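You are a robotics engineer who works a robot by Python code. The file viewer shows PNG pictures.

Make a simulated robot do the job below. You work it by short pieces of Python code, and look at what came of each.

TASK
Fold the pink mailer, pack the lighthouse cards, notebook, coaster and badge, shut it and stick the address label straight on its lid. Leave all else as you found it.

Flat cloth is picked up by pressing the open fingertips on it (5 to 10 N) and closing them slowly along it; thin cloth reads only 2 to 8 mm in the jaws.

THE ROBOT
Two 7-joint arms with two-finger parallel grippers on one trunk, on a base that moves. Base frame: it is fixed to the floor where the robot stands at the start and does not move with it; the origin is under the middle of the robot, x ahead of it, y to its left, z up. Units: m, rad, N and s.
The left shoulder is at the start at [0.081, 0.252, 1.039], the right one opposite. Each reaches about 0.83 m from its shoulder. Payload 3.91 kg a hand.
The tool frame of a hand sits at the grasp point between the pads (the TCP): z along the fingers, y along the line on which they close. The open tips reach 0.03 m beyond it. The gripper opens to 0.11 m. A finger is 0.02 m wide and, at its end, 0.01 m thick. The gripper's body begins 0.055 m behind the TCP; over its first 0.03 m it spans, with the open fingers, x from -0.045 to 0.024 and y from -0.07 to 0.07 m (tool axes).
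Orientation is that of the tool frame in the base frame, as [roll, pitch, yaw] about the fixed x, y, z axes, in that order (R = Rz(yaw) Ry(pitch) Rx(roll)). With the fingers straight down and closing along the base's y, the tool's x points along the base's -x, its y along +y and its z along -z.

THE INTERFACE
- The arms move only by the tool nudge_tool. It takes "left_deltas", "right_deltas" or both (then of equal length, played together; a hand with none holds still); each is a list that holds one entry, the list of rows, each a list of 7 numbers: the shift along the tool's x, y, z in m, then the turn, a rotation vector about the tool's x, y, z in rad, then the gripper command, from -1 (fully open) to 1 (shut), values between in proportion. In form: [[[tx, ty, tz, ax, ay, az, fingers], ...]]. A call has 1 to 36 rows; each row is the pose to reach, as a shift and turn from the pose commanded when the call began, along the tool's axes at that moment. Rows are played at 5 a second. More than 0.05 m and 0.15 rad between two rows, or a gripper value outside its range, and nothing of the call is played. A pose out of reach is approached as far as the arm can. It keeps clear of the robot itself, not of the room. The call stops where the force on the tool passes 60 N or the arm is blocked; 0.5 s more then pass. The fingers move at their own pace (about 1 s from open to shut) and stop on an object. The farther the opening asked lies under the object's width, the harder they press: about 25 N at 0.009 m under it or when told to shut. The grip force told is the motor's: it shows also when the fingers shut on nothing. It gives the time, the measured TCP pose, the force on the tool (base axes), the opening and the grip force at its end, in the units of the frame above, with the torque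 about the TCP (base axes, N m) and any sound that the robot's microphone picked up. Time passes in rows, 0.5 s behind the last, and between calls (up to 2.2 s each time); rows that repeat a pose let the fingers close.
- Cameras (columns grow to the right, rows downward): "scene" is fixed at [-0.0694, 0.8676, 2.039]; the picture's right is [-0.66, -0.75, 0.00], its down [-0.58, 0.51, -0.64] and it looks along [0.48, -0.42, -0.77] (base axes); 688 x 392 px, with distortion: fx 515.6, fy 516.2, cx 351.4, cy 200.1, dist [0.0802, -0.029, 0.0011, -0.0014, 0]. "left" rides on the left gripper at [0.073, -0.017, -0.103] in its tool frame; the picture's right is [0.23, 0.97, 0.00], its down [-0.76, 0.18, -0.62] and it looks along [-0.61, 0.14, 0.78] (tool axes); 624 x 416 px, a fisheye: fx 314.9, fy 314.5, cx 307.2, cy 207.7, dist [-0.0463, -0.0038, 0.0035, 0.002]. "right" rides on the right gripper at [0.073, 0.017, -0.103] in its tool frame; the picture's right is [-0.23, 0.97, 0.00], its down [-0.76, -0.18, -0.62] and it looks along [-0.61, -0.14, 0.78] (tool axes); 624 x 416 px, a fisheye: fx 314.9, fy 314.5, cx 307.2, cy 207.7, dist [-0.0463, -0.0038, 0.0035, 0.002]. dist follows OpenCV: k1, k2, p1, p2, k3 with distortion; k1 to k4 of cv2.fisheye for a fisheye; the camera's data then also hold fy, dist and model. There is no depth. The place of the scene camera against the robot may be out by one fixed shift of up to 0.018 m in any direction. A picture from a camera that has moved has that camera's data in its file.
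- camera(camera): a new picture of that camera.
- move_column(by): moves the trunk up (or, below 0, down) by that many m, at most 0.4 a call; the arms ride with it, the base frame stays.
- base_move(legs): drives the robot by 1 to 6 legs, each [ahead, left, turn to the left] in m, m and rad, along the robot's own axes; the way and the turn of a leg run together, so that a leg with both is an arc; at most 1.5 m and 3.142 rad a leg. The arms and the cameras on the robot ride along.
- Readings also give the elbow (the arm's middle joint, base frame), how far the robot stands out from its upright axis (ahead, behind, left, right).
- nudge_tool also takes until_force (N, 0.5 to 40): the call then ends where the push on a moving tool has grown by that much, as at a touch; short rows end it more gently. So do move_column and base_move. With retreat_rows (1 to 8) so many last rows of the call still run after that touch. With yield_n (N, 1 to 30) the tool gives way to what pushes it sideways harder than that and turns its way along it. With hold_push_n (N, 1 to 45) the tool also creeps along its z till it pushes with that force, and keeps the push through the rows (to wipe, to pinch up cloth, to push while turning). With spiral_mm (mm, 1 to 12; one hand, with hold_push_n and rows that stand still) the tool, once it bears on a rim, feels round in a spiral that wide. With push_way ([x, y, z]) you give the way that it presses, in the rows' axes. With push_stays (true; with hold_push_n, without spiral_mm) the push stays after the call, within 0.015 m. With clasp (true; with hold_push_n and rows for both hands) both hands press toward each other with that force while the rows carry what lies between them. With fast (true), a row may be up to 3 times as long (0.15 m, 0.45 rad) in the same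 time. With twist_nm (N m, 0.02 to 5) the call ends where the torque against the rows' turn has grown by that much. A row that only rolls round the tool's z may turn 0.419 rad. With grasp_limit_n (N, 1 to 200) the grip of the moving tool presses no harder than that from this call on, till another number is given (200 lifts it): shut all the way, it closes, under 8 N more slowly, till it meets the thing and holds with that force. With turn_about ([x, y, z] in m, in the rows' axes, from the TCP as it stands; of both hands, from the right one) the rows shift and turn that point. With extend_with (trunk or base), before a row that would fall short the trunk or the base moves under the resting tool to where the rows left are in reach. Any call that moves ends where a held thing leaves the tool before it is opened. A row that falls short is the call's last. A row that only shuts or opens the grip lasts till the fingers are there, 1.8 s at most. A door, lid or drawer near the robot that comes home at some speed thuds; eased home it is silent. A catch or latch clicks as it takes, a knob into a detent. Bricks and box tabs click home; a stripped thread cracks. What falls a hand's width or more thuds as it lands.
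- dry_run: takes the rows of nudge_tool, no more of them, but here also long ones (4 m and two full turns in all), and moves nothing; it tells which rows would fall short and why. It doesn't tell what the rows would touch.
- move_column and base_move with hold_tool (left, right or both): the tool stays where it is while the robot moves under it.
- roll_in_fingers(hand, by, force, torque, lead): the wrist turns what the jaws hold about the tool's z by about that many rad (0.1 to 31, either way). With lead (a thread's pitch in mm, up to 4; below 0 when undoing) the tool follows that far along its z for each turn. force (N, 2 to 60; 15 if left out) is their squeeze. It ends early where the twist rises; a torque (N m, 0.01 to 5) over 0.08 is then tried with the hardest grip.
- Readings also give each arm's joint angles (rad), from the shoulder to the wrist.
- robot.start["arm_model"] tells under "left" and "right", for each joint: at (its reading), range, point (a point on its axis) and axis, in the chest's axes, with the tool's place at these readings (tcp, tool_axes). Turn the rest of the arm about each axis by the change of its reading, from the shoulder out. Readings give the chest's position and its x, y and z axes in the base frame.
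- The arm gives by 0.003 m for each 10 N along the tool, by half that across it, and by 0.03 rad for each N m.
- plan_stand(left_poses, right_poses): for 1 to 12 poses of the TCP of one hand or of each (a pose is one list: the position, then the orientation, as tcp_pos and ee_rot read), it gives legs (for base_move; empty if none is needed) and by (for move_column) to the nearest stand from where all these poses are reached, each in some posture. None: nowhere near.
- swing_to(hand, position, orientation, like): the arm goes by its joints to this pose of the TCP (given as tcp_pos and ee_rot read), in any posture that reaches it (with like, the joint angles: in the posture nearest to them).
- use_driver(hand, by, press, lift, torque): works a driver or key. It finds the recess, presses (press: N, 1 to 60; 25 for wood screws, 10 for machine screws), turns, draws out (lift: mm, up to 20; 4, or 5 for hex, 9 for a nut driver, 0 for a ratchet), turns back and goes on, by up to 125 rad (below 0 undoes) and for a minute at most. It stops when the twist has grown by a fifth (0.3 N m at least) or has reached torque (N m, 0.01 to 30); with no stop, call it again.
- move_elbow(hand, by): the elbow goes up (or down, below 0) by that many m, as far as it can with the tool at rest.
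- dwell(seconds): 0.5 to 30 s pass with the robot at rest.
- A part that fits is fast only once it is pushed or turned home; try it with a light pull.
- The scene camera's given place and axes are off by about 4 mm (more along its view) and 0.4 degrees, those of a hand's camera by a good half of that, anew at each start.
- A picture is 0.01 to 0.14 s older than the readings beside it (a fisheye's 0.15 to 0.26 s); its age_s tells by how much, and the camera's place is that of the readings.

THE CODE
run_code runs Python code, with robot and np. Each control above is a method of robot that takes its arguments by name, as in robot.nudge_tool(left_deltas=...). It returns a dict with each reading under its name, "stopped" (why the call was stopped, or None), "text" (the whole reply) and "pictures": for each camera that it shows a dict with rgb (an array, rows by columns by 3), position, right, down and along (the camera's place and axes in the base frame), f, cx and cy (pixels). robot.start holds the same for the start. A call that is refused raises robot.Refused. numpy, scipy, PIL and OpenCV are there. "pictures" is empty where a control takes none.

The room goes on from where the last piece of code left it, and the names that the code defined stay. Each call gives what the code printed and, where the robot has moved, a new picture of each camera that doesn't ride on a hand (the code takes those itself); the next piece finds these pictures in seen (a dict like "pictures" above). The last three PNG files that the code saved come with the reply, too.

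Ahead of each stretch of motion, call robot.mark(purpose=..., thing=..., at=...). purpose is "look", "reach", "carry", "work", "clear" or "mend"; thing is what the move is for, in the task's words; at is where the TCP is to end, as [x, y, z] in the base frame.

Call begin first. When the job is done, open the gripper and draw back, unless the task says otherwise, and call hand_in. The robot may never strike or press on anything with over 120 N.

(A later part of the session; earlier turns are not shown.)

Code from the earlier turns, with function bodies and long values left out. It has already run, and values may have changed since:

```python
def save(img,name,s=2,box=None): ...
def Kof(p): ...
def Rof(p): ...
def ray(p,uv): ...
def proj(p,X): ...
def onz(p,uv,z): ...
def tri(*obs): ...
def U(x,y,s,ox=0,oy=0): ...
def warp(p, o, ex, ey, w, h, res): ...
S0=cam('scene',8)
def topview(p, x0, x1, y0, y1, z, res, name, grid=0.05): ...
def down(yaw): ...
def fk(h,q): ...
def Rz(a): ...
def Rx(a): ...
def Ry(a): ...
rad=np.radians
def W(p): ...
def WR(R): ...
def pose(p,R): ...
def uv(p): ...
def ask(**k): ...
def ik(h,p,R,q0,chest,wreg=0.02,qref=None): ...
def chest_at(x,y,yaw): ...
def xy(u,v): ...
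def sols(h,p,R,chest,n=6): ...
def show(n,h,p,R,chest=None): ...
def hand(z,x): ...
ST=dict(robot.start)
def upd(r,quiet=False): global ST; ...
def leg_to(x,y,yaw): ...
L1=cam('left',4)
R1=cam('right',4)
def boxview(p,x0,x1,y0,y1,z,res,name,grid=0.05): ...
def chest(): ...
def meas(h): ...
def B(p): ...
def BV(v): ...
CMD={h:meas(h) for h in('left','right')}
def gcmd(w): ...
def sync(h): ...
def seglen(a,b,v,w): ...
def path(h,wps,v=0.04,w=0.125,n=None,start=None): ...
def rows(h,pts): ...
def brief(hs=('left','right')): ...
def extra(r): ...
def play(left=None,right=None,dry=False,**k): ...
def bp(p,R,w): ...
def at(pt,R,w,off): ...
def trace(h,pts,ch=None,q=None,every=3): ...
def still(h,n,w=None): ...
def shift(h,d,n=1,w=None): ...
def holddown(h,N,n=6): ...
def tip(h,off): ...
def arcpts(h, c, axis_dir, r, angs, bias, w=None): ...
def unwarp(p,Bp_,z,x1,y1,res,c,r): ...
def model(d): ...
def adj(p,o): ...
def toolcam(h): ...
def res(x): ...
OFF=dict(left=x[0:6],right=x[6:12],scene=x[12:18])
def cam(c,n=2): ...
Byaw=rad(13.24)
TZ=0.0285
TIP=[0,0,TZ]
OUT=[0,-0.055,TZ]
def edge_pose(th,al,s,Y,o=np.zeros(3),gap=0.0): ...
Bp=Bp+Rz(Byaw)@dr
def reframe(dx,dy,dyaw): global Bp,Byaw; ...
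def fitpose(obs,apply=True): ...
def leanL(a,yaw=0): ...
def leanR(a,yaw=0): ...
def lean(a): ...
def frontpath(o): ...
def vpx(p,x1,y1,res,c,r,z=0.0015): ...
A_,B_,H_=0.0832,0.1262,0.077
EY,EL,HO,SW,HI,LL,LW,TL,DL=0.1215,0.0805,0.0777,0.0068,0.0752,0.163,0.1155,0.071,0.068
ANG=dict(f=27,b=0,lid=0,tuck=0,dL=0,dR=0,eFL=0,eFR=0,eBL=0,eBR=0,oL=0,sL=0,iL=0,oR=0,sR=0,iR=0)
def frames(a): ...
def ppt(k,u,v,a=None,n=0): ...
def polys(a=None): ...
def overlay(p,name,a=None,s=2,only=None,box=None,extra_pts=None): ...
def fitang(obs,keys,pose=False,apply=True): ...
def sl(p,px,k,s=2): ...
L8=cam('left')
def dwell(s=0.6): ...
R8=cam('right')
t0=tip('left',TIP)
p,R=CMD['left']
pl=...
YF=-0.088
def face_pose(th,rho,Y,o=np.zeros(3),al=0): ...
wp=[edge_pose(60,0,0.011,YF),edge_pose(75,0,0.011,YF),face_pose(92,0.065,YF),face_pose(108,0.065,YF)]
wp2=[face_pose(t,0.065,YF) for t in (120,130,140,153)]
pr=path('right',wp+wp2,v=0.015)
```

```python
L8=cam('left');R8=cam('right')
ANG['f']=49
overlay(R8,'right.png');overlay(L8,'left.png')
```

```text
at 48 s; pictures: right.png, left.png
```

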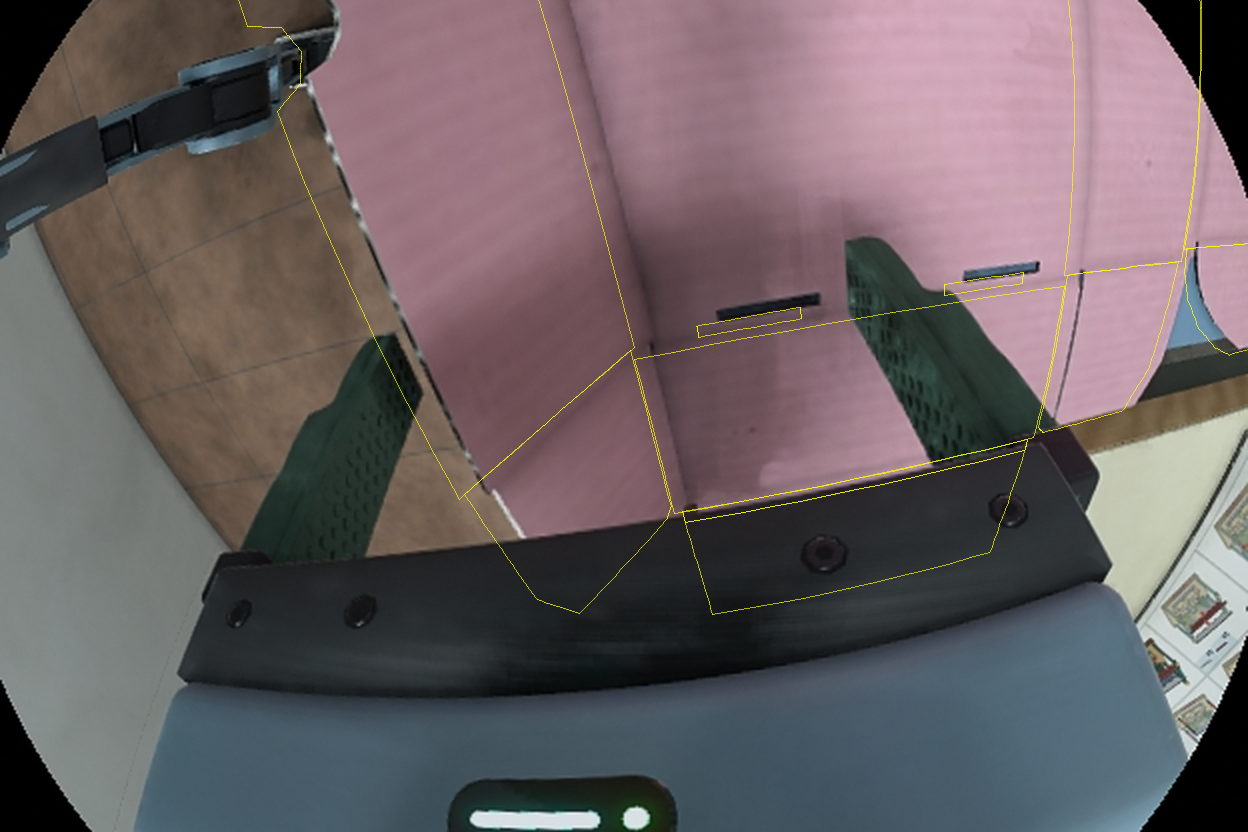

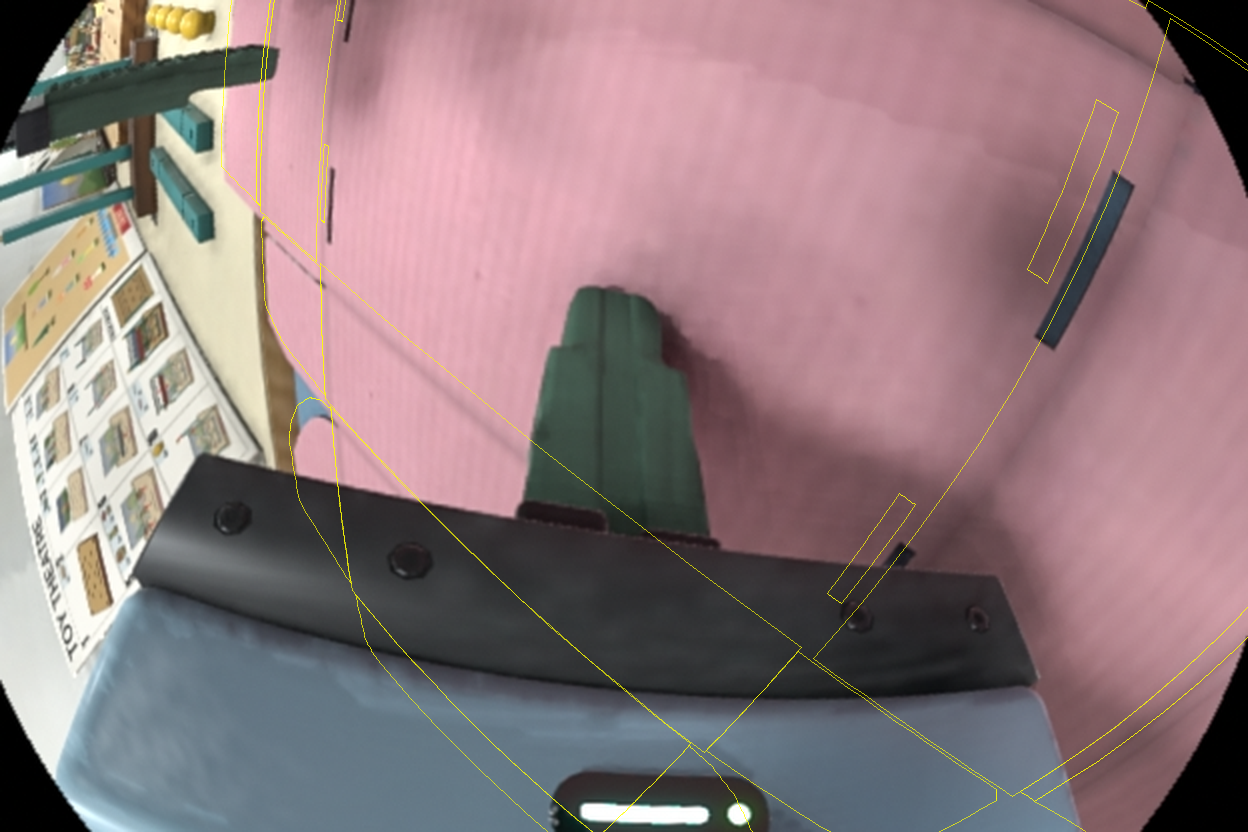

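```python
fitang([sl(L8,(1088,262),'FL'),sl(L8,(331,205),'BR'),sl(R8,(768,307),'FR'),sl(R8,(1001,271),'BR'),(R8,U(308,80,2),'f',H_,-.0105),(R8,U(487,490,2),'f',H_,-EY)],['f'],pose=True)
print(tip('left',TIP),tip('right',OUT))
wp=[edge_pose(58,0,0.011,YF),edge_pose(75,0,0.011,YF),face_pose(92,0.065,YF),face_pose(108,0.065,YF)]
wp2=[face_pose(t,0.065,YF) for t in (120,130,140,153)]
robot.mark(purpose='work',thing='pink mailer',at=list(map(float,wp2[-1][0])))
play(right=path('right',wp,v=0.016))
play(right=path('right',wp2,v=0.006),until_force=9);print(tip('right',OUT))
L8=cam('left');R8=cam('right')
ANG['f']=150
overlay(R8,'right.png');overlay(L8,'left.png')
```

```text
pose mm,deg [ 8.45  4.89 -0.28] {'f': np.float64(51.4)} res px [-4.2 -5.2 -1.6 -0.5  1.8 -1.2  1.3 -0.7 -0.5 -5.5 -0.8 -2.5]
[0.02   0.0355 0.006 ] [-0.1423 -0.0881  0.0456]
  >> left_still pressing with: 26
  >> right joints allow a turn about the tool's z of: [3.84, -2.269]
t 49.2 stopped None
right tcpB [-0.0104 -0.0902  0.0934] zB [-0.001  0.003 -1.   ] F_B [-3.2  0.8  0. ] T_B [ 0.    0.12 -0.03] w 0.1099 gf 0.0 q [ 2.2   0.5  -1.96  1.62 -1.44  1.26 -0.7 ] elb z 1.175 err mm [-0.8 -2.2  1.1]
  >> left_still pressing with: 26
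  >> right joints allow a turn about the tool's z of: [3.84, -2.094]
  >> stopped in row 9 (right hand): the force on the tool changed by as much as was asked; the commanded pose now lies on the row's line, as far along as the tool got
t 51.7 stopped stopped in row 9 (right hand): the force on the tool changed by as much as was asked; the commanded pose now lies on the row's line, as far along as the tool got
right tcpB [ 0.0215 -0.0904  0.0747] zB [-0.014  0.001 -1.   ] F_B [-5.7  0.7  3.5] T_B [-0.01  0.32  0.04] w 0.1099 gf 0.0 q [ 2.13  0.41 -1.96  1.43 -1.42  1.25 -0.8 ] elb z 1.1595 err mm [-0.9  0.1  1. ]
[-0.0339 -0.0904  0.047 ]
at 52 s; pictures: scene, right.png, left.png
```

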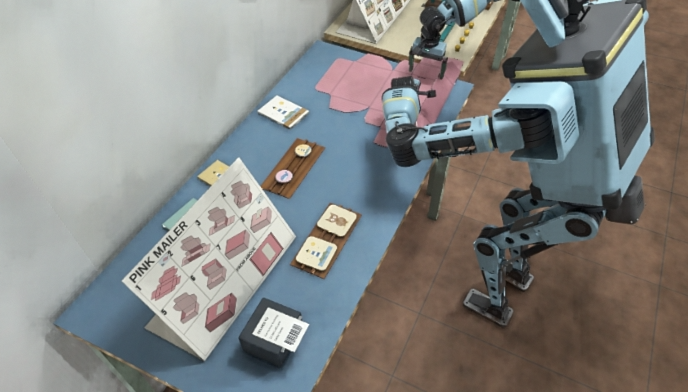

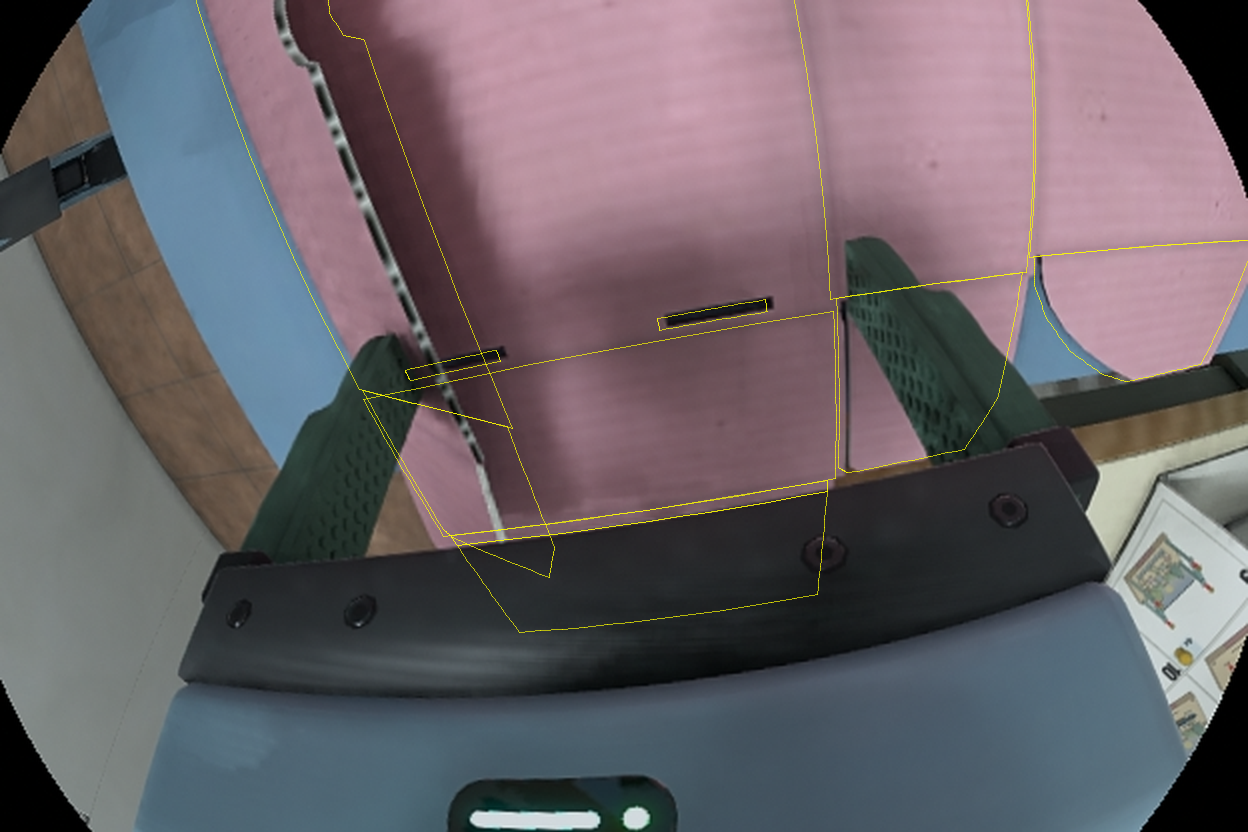

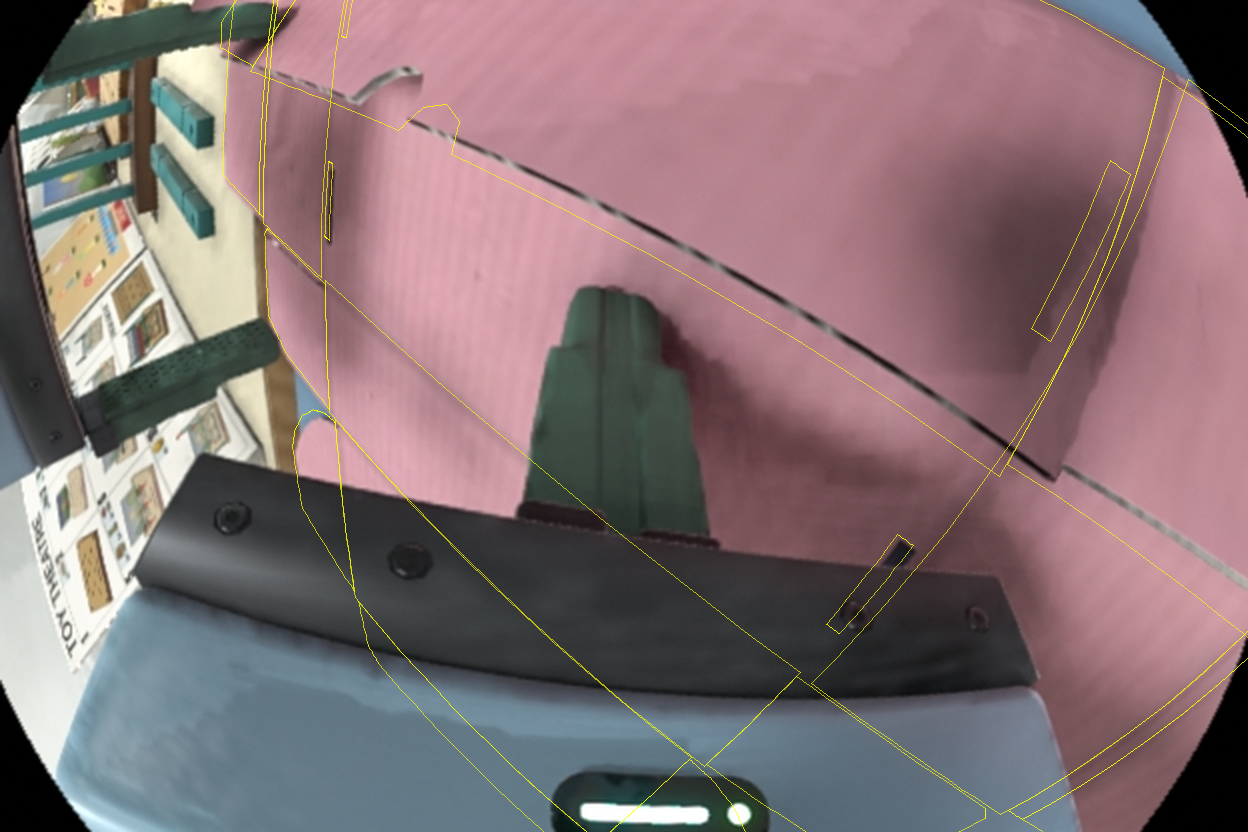

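```python
fitang([sl(R8,(718,312),'BR'),(R8,U(312,65,2),'f',H_,-.0105),(R8,U(480,458,2),'f',H_,-EY),(L8,U(1056,479,2),'f',H_,EY),(L8,U(410,122,2),'f',H_,.0105),(L8,U(355,100,2),'f',H_,-.0105)],['f'],pose=True)
dwell(2.0)
pr=path('right',[face_pose(120,0.066,YF),face_pose(105,0.066,YF),face_pose(90,0.066,YF),edge_pose(72,0,0.010,YF),edge_pose(60,0,0.008,YF)],v=0.016)
robot.mark(purpose='work',thing='pink mailer',at=list(map(float,pr[-1][0])))
play(right=pr);print(tip('right',OUT))
R8=cam('right')
ANG['f']=75
overlay(R8,'right.png')
```

```text
pose mm,deg [0.87 2.46 0.61] {'f': np.float64(138.0)} res px [ 0.  -3.1 -4.1 -5.6 -1.  -0.2 -4.  -2.4 -0.8 -0.3  0.7  1. ]
  >> left_mean force: [-3.77, -1.66, 25.63]
  >> left_still pressing with: 26
  >> right_mean force: [-3.08, -1.13, 3.61]
left F_B [-4.12  0.12 25.63] T_B [-0.347  0.132 -0.03 ]
right F_B [-3.27  0.3   3.61] T_B [0.034 0.327 0.01 ]
  >> left_still pressing with: 26
  >> right joints allow a turn about the tool's z of: [3.491, -2.443]
t 55.5 stopped None
right tcpB [-0.0669 -0.0869  0.0846] zB [ 0.018  0.001 -1.   ] F_B [ 0.3 -0.   0. ] T_B [-0.02 -0.    0.02] w 0.1099 gf 0.0 q [ 2.22  0.58 -2.    1.87 -1.53  1.2  -0.54] elb z 1.1826 err mm [-0.2  1.1 -2.6]
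[-0.1214 -0.0868  0.0551]
at 55 s; pictures: scene, right.png
```

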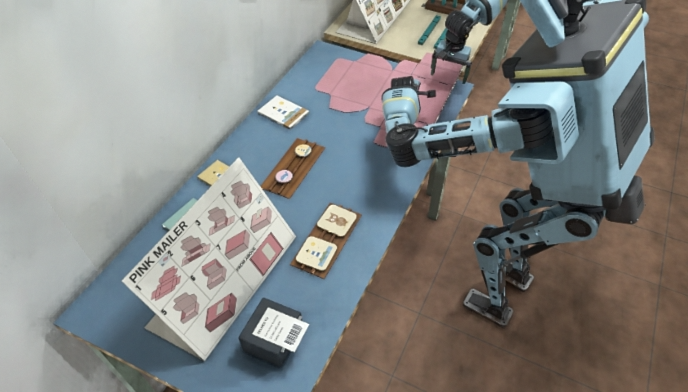

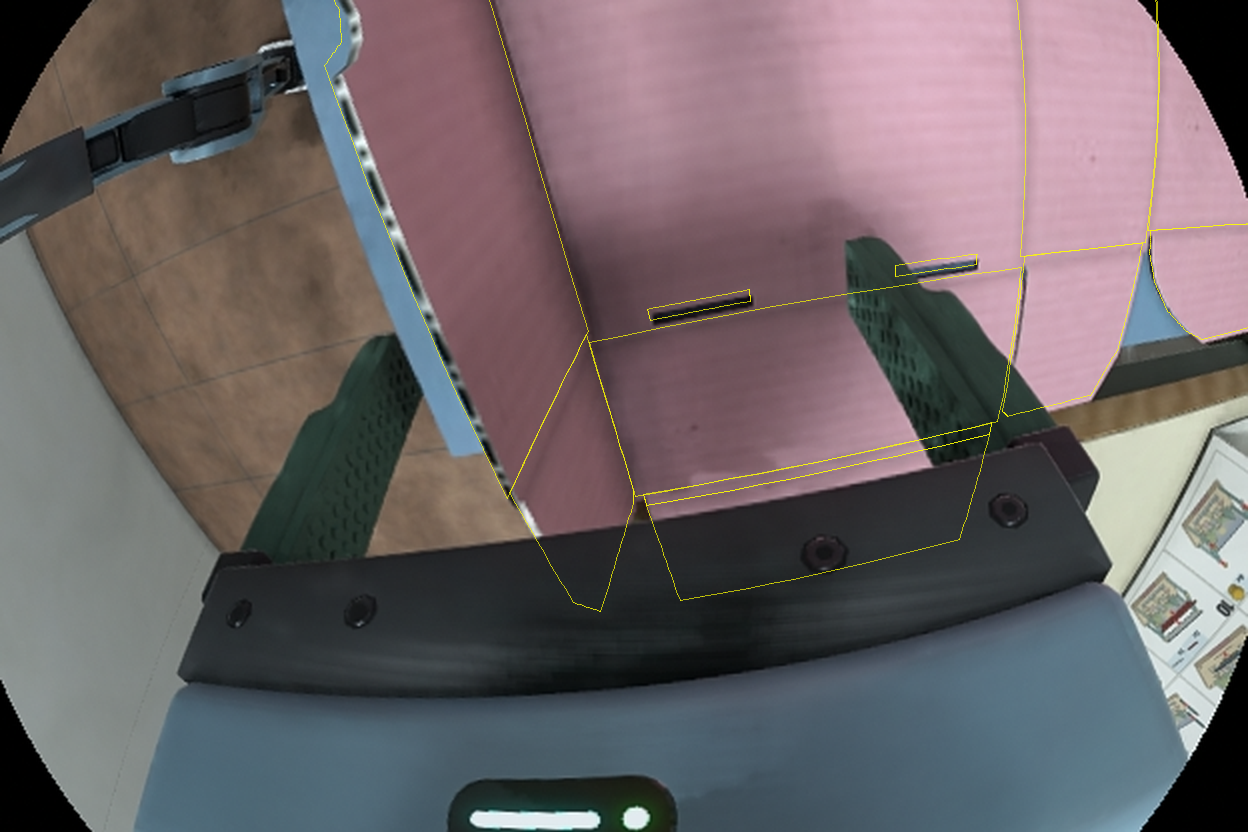

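```python
fitang([sl(R8,(702,311),'FR'),(R8,U(977,266,2),None,.0617,-.12),(R8,U(338,76,2),'f',H_,-.0105),(R8,U(513,497,2),'f',H_,-EY)],['f'],pose=True)
print(uv(Bp),np.degrees(Byaw))
sync('left');sync('right');CMD['left']=(CMD['left'][0]-[0,0,0.002],CMD['left'][1])
tf=ANG['f'];Rg=lean(90-tf)
g=ppt('f',0.068,-0.085)
pr=path('right',[bp(g,Rg,0.05)],n=3)+[bp(g,Rg,0.0)]*3
robot.mark(purpose='reach',thing='pink mailer',at=list(map(float,W(g))))
play(right=pr)
B0=(Bp.copy(),Byaw)
B1_=(np.r_[xy(0.135,-0.6115),Bp[2]],rad(13.2))
def carry(pose0,k,lift=0.0):
    y=B0[1]+(B1_[1]-B0[1])*k; c=B0[0]+(B1_[0]-B0[0])*k; Q=Rz(y-B0[1]); return (c+Q@(pose0[0]-B0[0])+[0,0,lift],Q@pose0[1],pose0[2])
n=6;e=(1-np.cos(np.pi*np.arange(1,n+1)/n))/2
r0=(CMD['right'][0],CMD['right'][1],0.0)
pr=[r0]*2+[carry(r0,k,0.001) for k in e]
p,R=CMD['left']
pl=[(p+[0,0,0.014],R,0.),(p+[0,0,0.026],R,0.)]+path('left',[carry(at([0.018,0.02,0.016],leanL(40),0,TIP),1)],n=n,start=(p+[0,0,0.026],R,0.))
play(pl,pr,dry=True)
```

```text
pose mm,deg [ 1.5  -2.87 -0.34] {'f': np.float64(75.1)} res px [ 0.6  0.1  0.5  0.5 -1.2 -1.9  0.3  3.4]
[ 0.1454 -0.6467] 25.089425103263483
  >> left_mean force: [-4.08, -1.54, 25.75]
  >> left_still pressing with: 26
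  >> right_mean force: [-2.64, -1.1, 0.29]
  >> right joints allow a turn about the tool's z of: [3.84, -2.967]
t 57.5 stopped None
right tcpB [-0.1012 -0.0854  0.0661] zB [ 0.255 -0.003 -0.967] F_B [-3.3 -0.6  0.3] T_B [-0.03  0.16  0.05] w 0.0024 gf 25.2 q [ 2.21  0.69 -2.08  2.15 -1.95  1.1  -0.21] elb z 1.1714 err mm [-0.5 -0.4 -0.8]
8 rows: every row is in reach
at 58 s; pictures: scene
```

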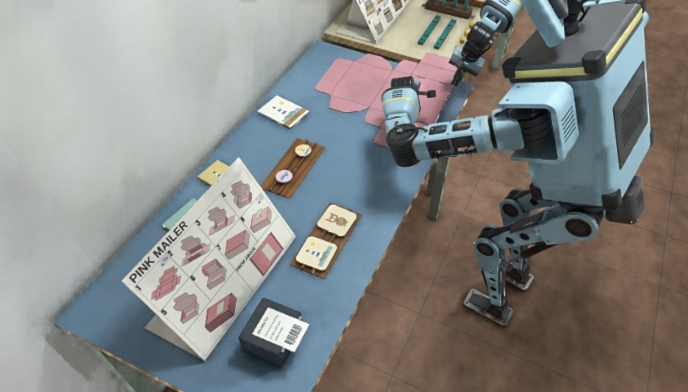

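```python
robot.mark(purpose='carry',thing='pink mailer',at=list(map(float,pr[-1][0])))
play(pl,pr)
Bp,Byaw=B1_[0].copy(),B1_[1]
sync('left')
holddown('left',26,8);print(tip('left',TIP))
L8=cam('left');R8=cam('right')
overlay(R8,'right.png');overlay(L8,'left.png')
```

```text
>> left joints allow a turn about the tool's z of: [0.698, -5.236]
  >> right joints allow a turn about the tool's z of: [3.316, -3.491]
t 60.2 stopped None
left tcpB [0.0166 0.0725 0.0321] zB [-0.136 -0.612 -0.779] F_B [ 0.5  0.4 -0.5] T_B [-0.01  0.04 -0.06] w 0.0 gf 19.6 q [ 1.6   0.5  -1.41  1.54 -1.52  0.95 -2.27] elb z 1.0129 err mm [ 0.3  3.2 -5.7]
right tcpB [-0.1233 -0.027   0.068 ] zB [ 0.25  -0.056 -0.966] F_B [ 0.6 -0.7 -0.6] T_B [-0.12 -0.02  0.01] w 0.0026 gf 25.1 q [ 2.18  0.51 -2.01  2.21 -1.97  1.25  0.22] elb z 1.1714 err mm [ 2.  -0.1  0.1]
  >> left_mean force: [-5.21, 2.7, 19.67]
  >> left_still pressing with: 26
  >> right_mean force: [2.46, 0.63, -6.28]
  >> left joints allow a turn about the tool's z of: [0.698, -5.236]
t 62.1 stopped None
left tcpB [0.018  0.0408 0.0278] zB [-0.005 -0.641 -0.768] F_B [-6.2  5.  26.7] T_B [-0.19  0.22 -0.06] w 0.0 gf 19.6 q [ 1.58  0.5  -1.4   1.52 -1.51  0.94 -2.3 ] elb z 1.0093 err mm [-0.9  3.   6.7]
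[0.0178 0.0225 0.0059]
at 62 s; pictures: scene, right.png, left.png
```

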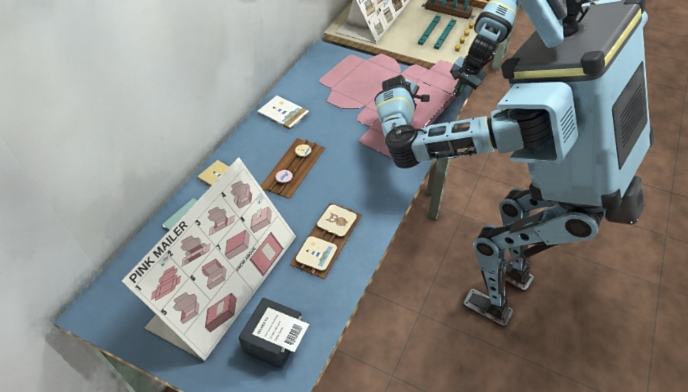

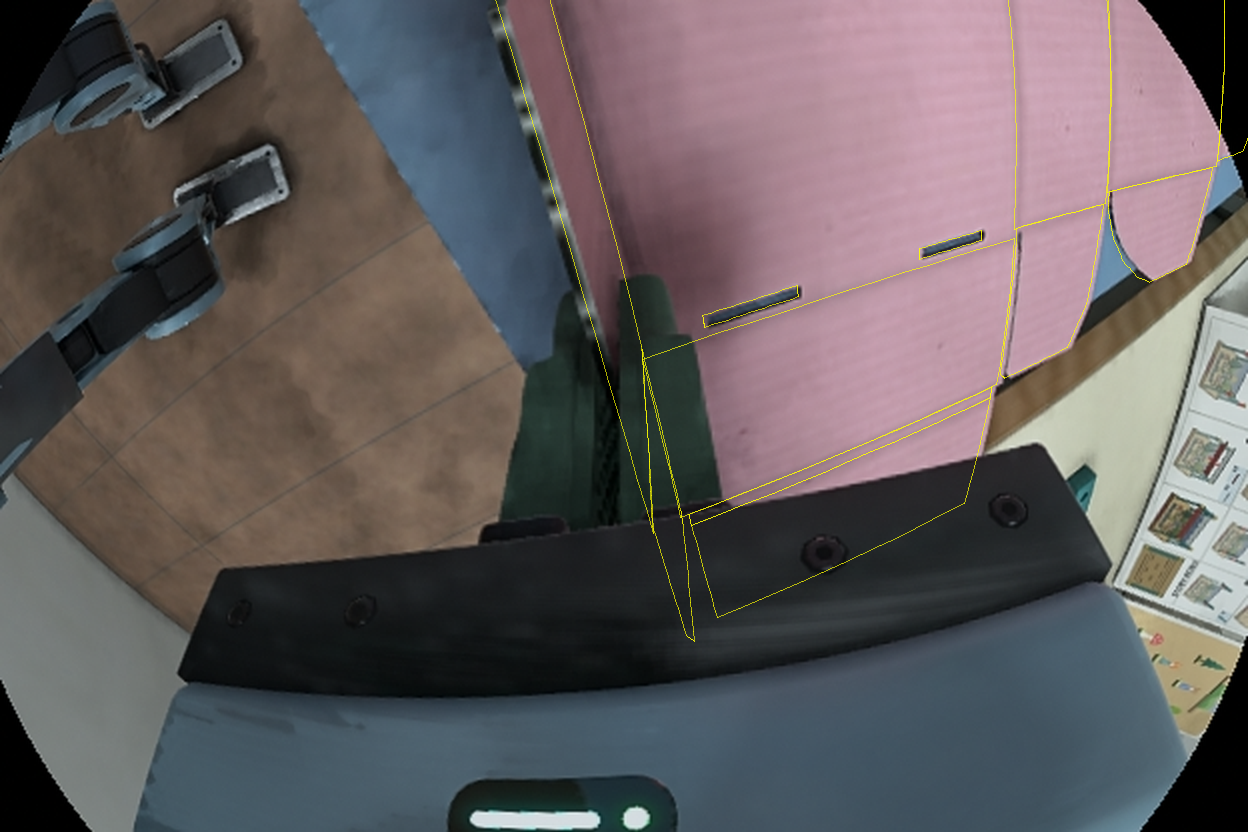

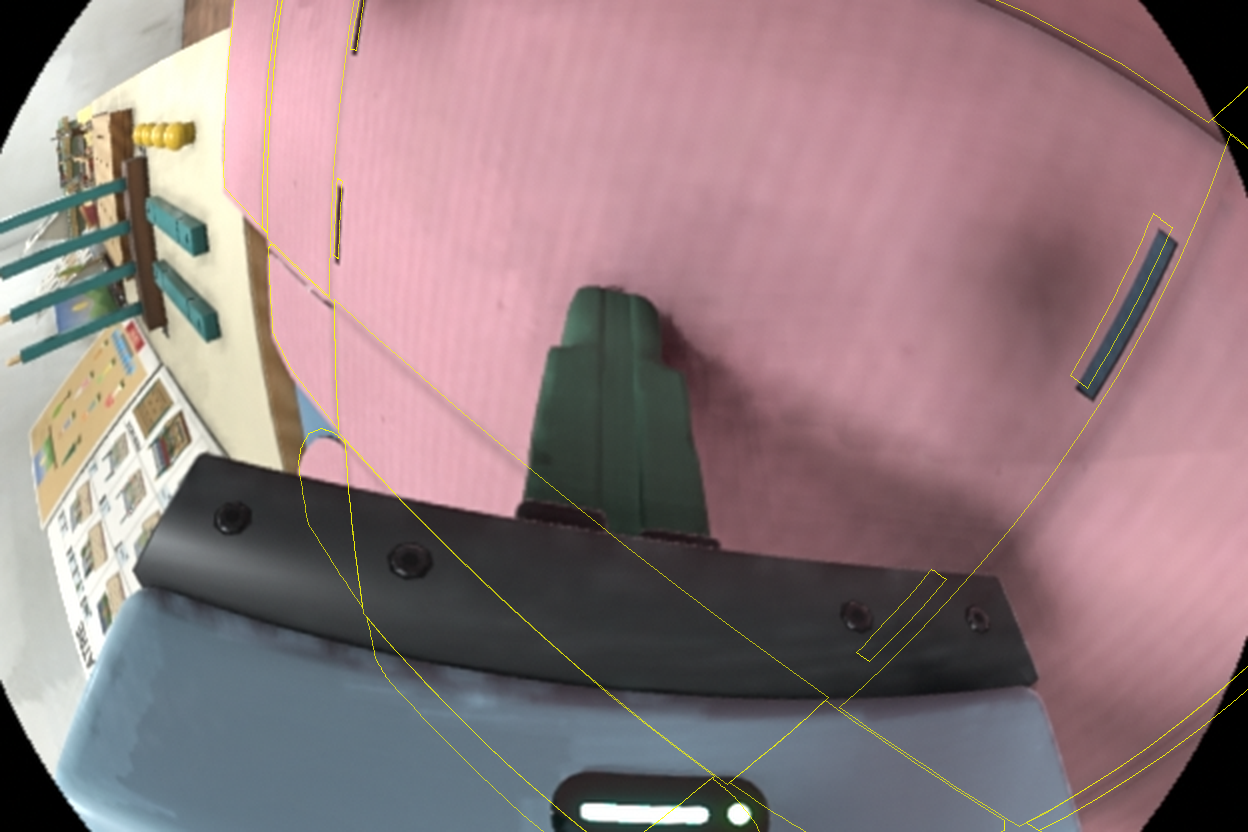

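```python
fitang([sl(R8,(753,306),'FR'),sl(R8,(953,244),'BR'),sl(L8,(1126,315),'FL'),sl(L8,(339,224),'BR')],[],pose=True)
R1a=adj(R1,OFF['right']);L1a=adj(L1,OFF['left']);S0a=adj(S0,OFF['scene'])
for n,p,px,z in [('bar near',R1a,(120,440),0.81),('bar2',L8,(155,328),0.81),('bar1',L8,(137,160),0.81),('teal a',R1a,(300,380),0.81),('bead',R1a,(222,325),0.81),('card foot',S0a,(941*.8,106*.8),0.80)]:
    print(n,B(onz(p,U(*px,2),z)[0]))
X,e=tri((R1a,U(158,678,2)),(L8,U(12,362,2)));print('post top',B(X),e)
for u_ in (0.1,0.3,0.36,0.45): print(B(np.r_[xy(u_,-0.812),0.8015]),B(np.r_[xy(u_,-0.872),0.8015]))
boxview(R8,0.0,0.4,-0.4,0.0,0.0,0.0004,'a.png',0.02)
boxview(cam('scene',4),-0.1,0.45,-0.6,0.3,0.0,0.0006,'b.png',0.05)
```

```text
pose mm,deg [ 1.12  0.93 -0.22] {} res px [ 0.3 -1.8  0.  -1.  -1.  -0.5 -0.4 -1.4]
bar near [ 0.1378 -0.6218  0.0085]
bar2 [ 0.3631 -0.6384  0.0085]
bar1 [ 0.1391 -0.6395  0.0085]
teal a [ 0.1307 -0.3337  0.0085]
bead [ 0.061  -0.3813  0.0085]
card foot [ 0.3543 -0.2332 -0.0015]
post top [ 0.2883 -0.5633  0.2092] [0.0005, 0.0005]
[-0.     -0.2045  0.    ] [ 0.0106 -0.2635  0.    ]
[ 0.1968 -0.169   0.    ] [ 0.2075 -0.228   0.    ]
[ 0.2559 -0.1584  0.    ] [ 0.2665 -0.2174  0.    ]
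[ 0.3445 -0.1424  0.    ] [ 0.3551 -0.2014  0.    ]
at 62 s; pictures: a.png, b.png
```

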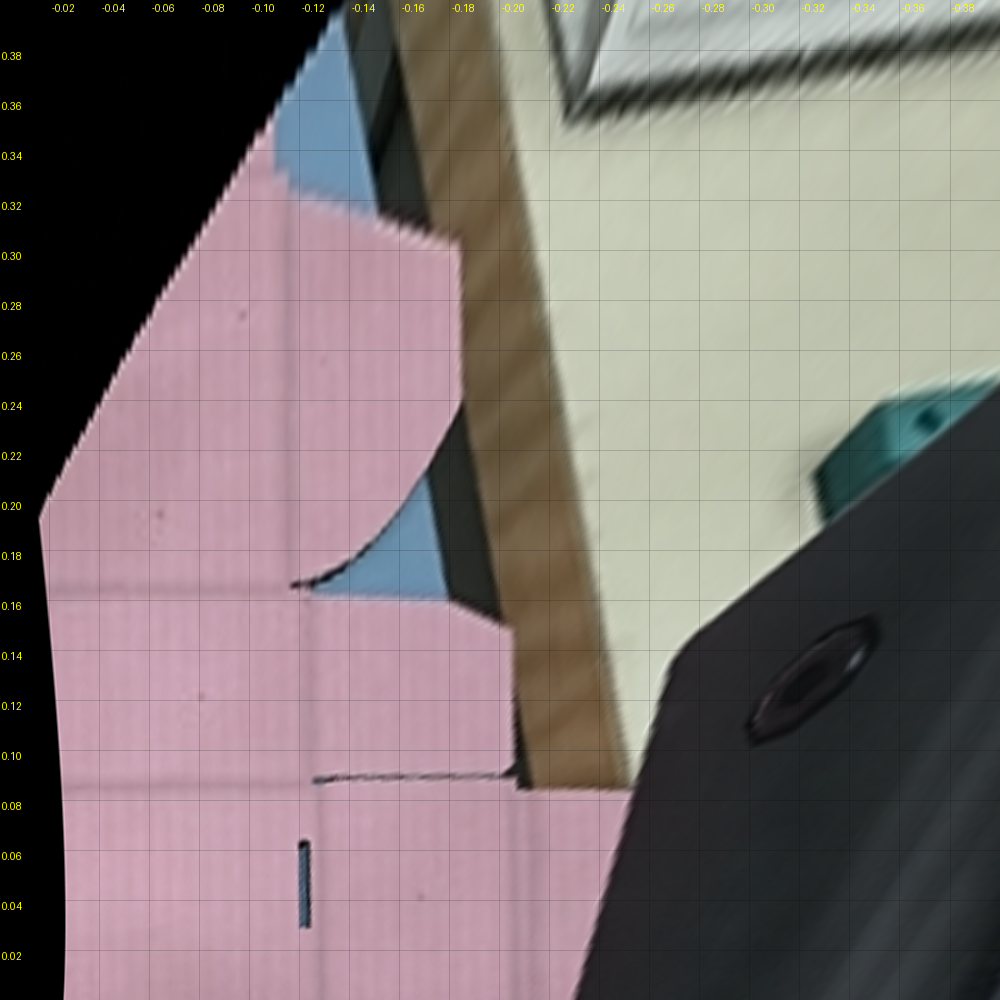

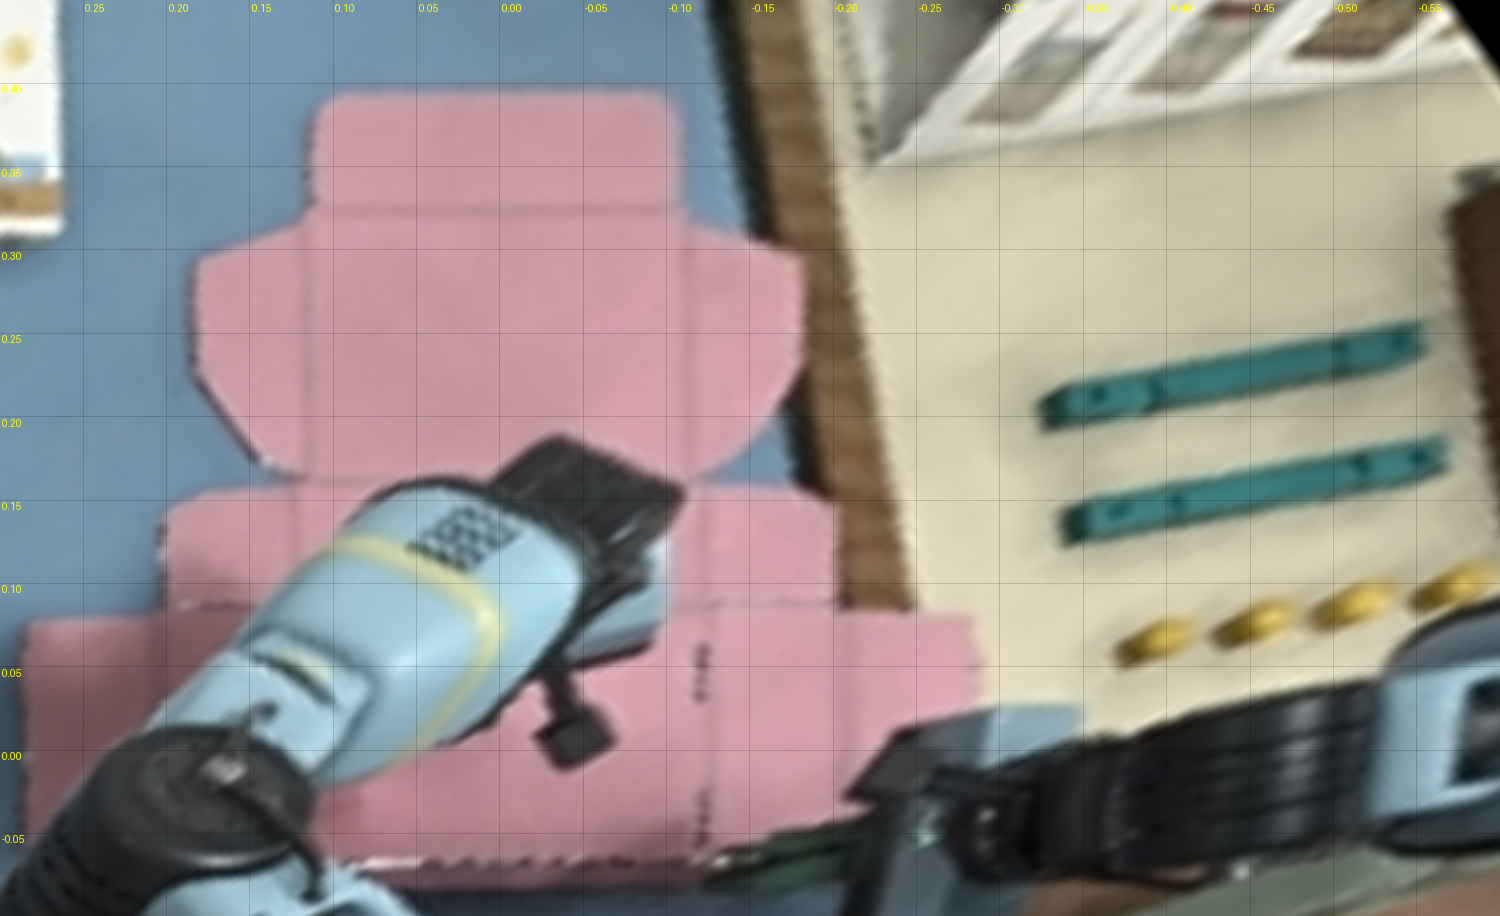

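```python
def sideR(pitch,tilt=0):
    """right hand pointing left, camera up; tilt turns about the tool's x (wrist toward the robot)"""
    return hand([0,np.cos(rad(pitch)),-np.sin(rad(pitch))],[0,0,1] if pitch<89 else [0,1,0])@Rx(rad(-tilt))
print(sideR(55,8)[:,2])
RL=0.164
def lidpose(T,pitch,s,tilt=0,r=RL):
    N=np.array([-np.sin(rad(T)),0,np.cos(rad(T))]);R=sideR(pitch,tilt)
    E=np.array([A_+r*np.cos(rad(T)),-0.183,r*np.sin(rad(T))])
    k=N@R; off=np.array([0.0095*np.clip(k[0]*2.5,-1,1),0.011*np.clip(k[1]*2,-1,1),TZ-s])
    return at(E,R,0.0,off)
TT=[0.0095,0,TZ]
ins=[at([0.247,-0.207,0.026],sideR(55,6),0,TT),at([0.247,-0.172,-0.024],sideR(55,6),0,TT)]
lift=[lidpose(0.5,55,0.028,6),lidpose(8,50,0.030,6),lidpose(18,38,0.035,6),lidpose(30,22,0.042,4),lidpose(45,13,0.045,0),lidpose(60,10,0.045,-4),lidpose(75,10,0.045,-7),lidpose(87,10,0.045,-8)]
x,y,hd=ST['robot x, y, heading'];st_=Rz(hd)@np.array([0.09,-0.02,0])
ch=(chest()[0]+st_,chest()[1])
sync('right');p,R=CMD['right']
out=[(p-R[:,2]*0.012,R,0.024),(p-R[:,2]*0.06+Rz(Byaw)@[0.0,-0.01,0],R,0.024),bp([-0.05,-0.16,0.15],sideR(75),0.012)]
pr=path('right',out)
pr=[(p,R,0.02)]+pr
q=trace('right',pr)
pe=(pr[-1][0]+st_,pr[-1][1],0.012)
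trace('right',path('right',[bp([0.2,-0.225,0.1],sideR(58,6),0)]+ins+lift,start=pe),ch,q,2)
robot.mark(purpose='reach',thing='pink mailer',at=list(map(float,ins[0][0])))
play(right=pr,dry=True)
```

```text
[ 0.1392  0.568  -0.8112]
   0 [ 2.17  0.51 -2.01  2.2  -1.97  1.24  0.21] err 0.0000 elbowB [-0.14 -0.37  0.37]
   3 [ 2.3   0.71 -1.9   2.27 -1.67  1.22 -0.01] err 0.0000 elbowB [-0.18 -0.43  0.4 ]
   5 [ 2.25  0.86 -1.86  1.99 -1.36  1.17 -0.49] err 0.0001 elbowB [-0.21 -0.47  0.38]
   0 [ 2.21  0.86 -1.83  1.84 -1.31  1.14 -0.66] err 0.0000 elbowB [-0.12 -0.49  0.37]
   2 [ 2.08  0.81 -1.77  1.52 -1.19  1.06 -0.96] err 0.0000 elbowB [-0.11 -0.47  0.34]
   4 [ 1.92  0.68 -1.69  1.14 -1.04  1.05 -1.26] err 0.0001 elbowB [-0.08 -0.44  0.3 ]
   6 [ 1.77  0.52 -1.64  0.84 -0.98  1.03 -1.47] err 0.0001 elbowB [-0.06 -0.39  0.26]
   8 [ 1.74  0.49 -1.56  0.79 -0.88  1.05 -1.53] err 0.0000 elbowB [-0.06 -0.38  0.25]
   10 [ 1.67  0.49 -1.41  0.74 -0.72  1.14 -1.66] err 0.0000 elbowB [-0.07 -0.39  0.23]
   12 [ 1.61  0.5  -1.29  0.74 -0.57  1.25 -1.73] err 0.0000 elbowB [-0.07 -0.39  0.22]
   14 [ 1.56  0.67 -1.24  1.08 -0.47  1.25 -1.66] err 0.0001 elbowB [-0.1  -0.44  0.22]
   16 [ 1.52  0.87 -1.23  1.48 -0.46  1.14 -1.57] err 0.0000 elbowB [-0.15 -0.49  0.23]
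6 rows: every row is in reach
at 62 s; pictures: scene
```

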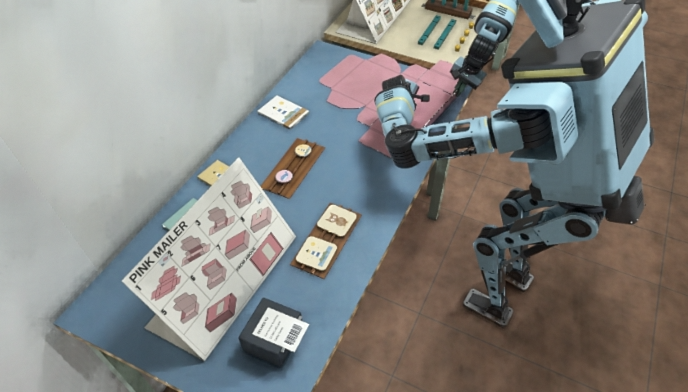

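```python
play(right=pr)
r=upd(robot.base_move(legs=[[0.09,-0.02,0.0]],hold_tool='left'),True);extra(r);sync('left');sync('right');brief();print(ST['robot x, y, heading'])
pr=path('right',[bp([0.2,-0.225,0.1],sideR(58,6),0),ins[0]])
play(right=pr);print(tip('right',TT))
L8=cam('left');R8=cam('right')
overlay(R8,'right.png');overlay(L8,'left.png')
boxview(R8,0.1,0.4,-0.32,-0.04,0.0,0.00025,'a.png',0.01)
```

```text
>> left_still pressing with: 26
  >> right joints allow a turn about the tool's z of: [3.665, -2.443]
t 64.4 stopped None
right tcpB [-0.0508 -0.1578  0.1501] zB [-0.001  0.267 -0.964] F_B [-0.1  1.  -0.4] T_B [ 0.05 -0.02  0.02] w 0.0113 gf 0.1 q [ 2.22  0.87 -1.82  2.   -1.38  1.18 -0.49] elb z 1.1737 err mm [-0.8  2.2  0.1]
  >> left_still pressing with: 26
left tcpB [0.0162 0.0408 0.0277] zB [-0.007 -0.639 -0.769] F_B [-8.2  2.9 26.2] T_B [-0.18  0.26 -0.05] w 0.0 gf 19.6 q [ 1.52  0.69 -1.45  1.92 -1.7   0.87 -2.04] elb z 1.0066 err mm [-1.2  2.5  6.5]
right tcpB [ 0.0411 -0.1772  0.1493] zB [ 0.002  0.265 -0.964] F_B [-0.1  0.2  0.4] T_B [-0.03  0.01 -0.03] w 0.0113 gf 0.0 q [ 2.22  0.87 -1.82  2.   -1.38  1.18 -0.48] elb z 1.1777 err mm [0. 0. 0.]
[0.4697, -0.3846, 0.234]
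  >> left_still pressing with: 26
  >> right joints allow a turn about the tool's z of: [4.712, -1.571]
t 69.7 stopped None
right tcpB [ 0.2461 -0.2319  0.0418] zB [ 0.102  0.568 -0.817] F_B [-0.2 -0.1  0.3] T_B [-0.01 -0.01 -0.01] w 0.0 gf 19.8 q [ 1.81  0.58 -1.6   0.9  -1.03  1.09 -1.42] elb z 1.0705 err mm [ 2.1 -0.8 -2. ]
[ 0.249  -0.2079  0.0239]
at 70 s; pictures: scene, right.png, left.png, a.png
```

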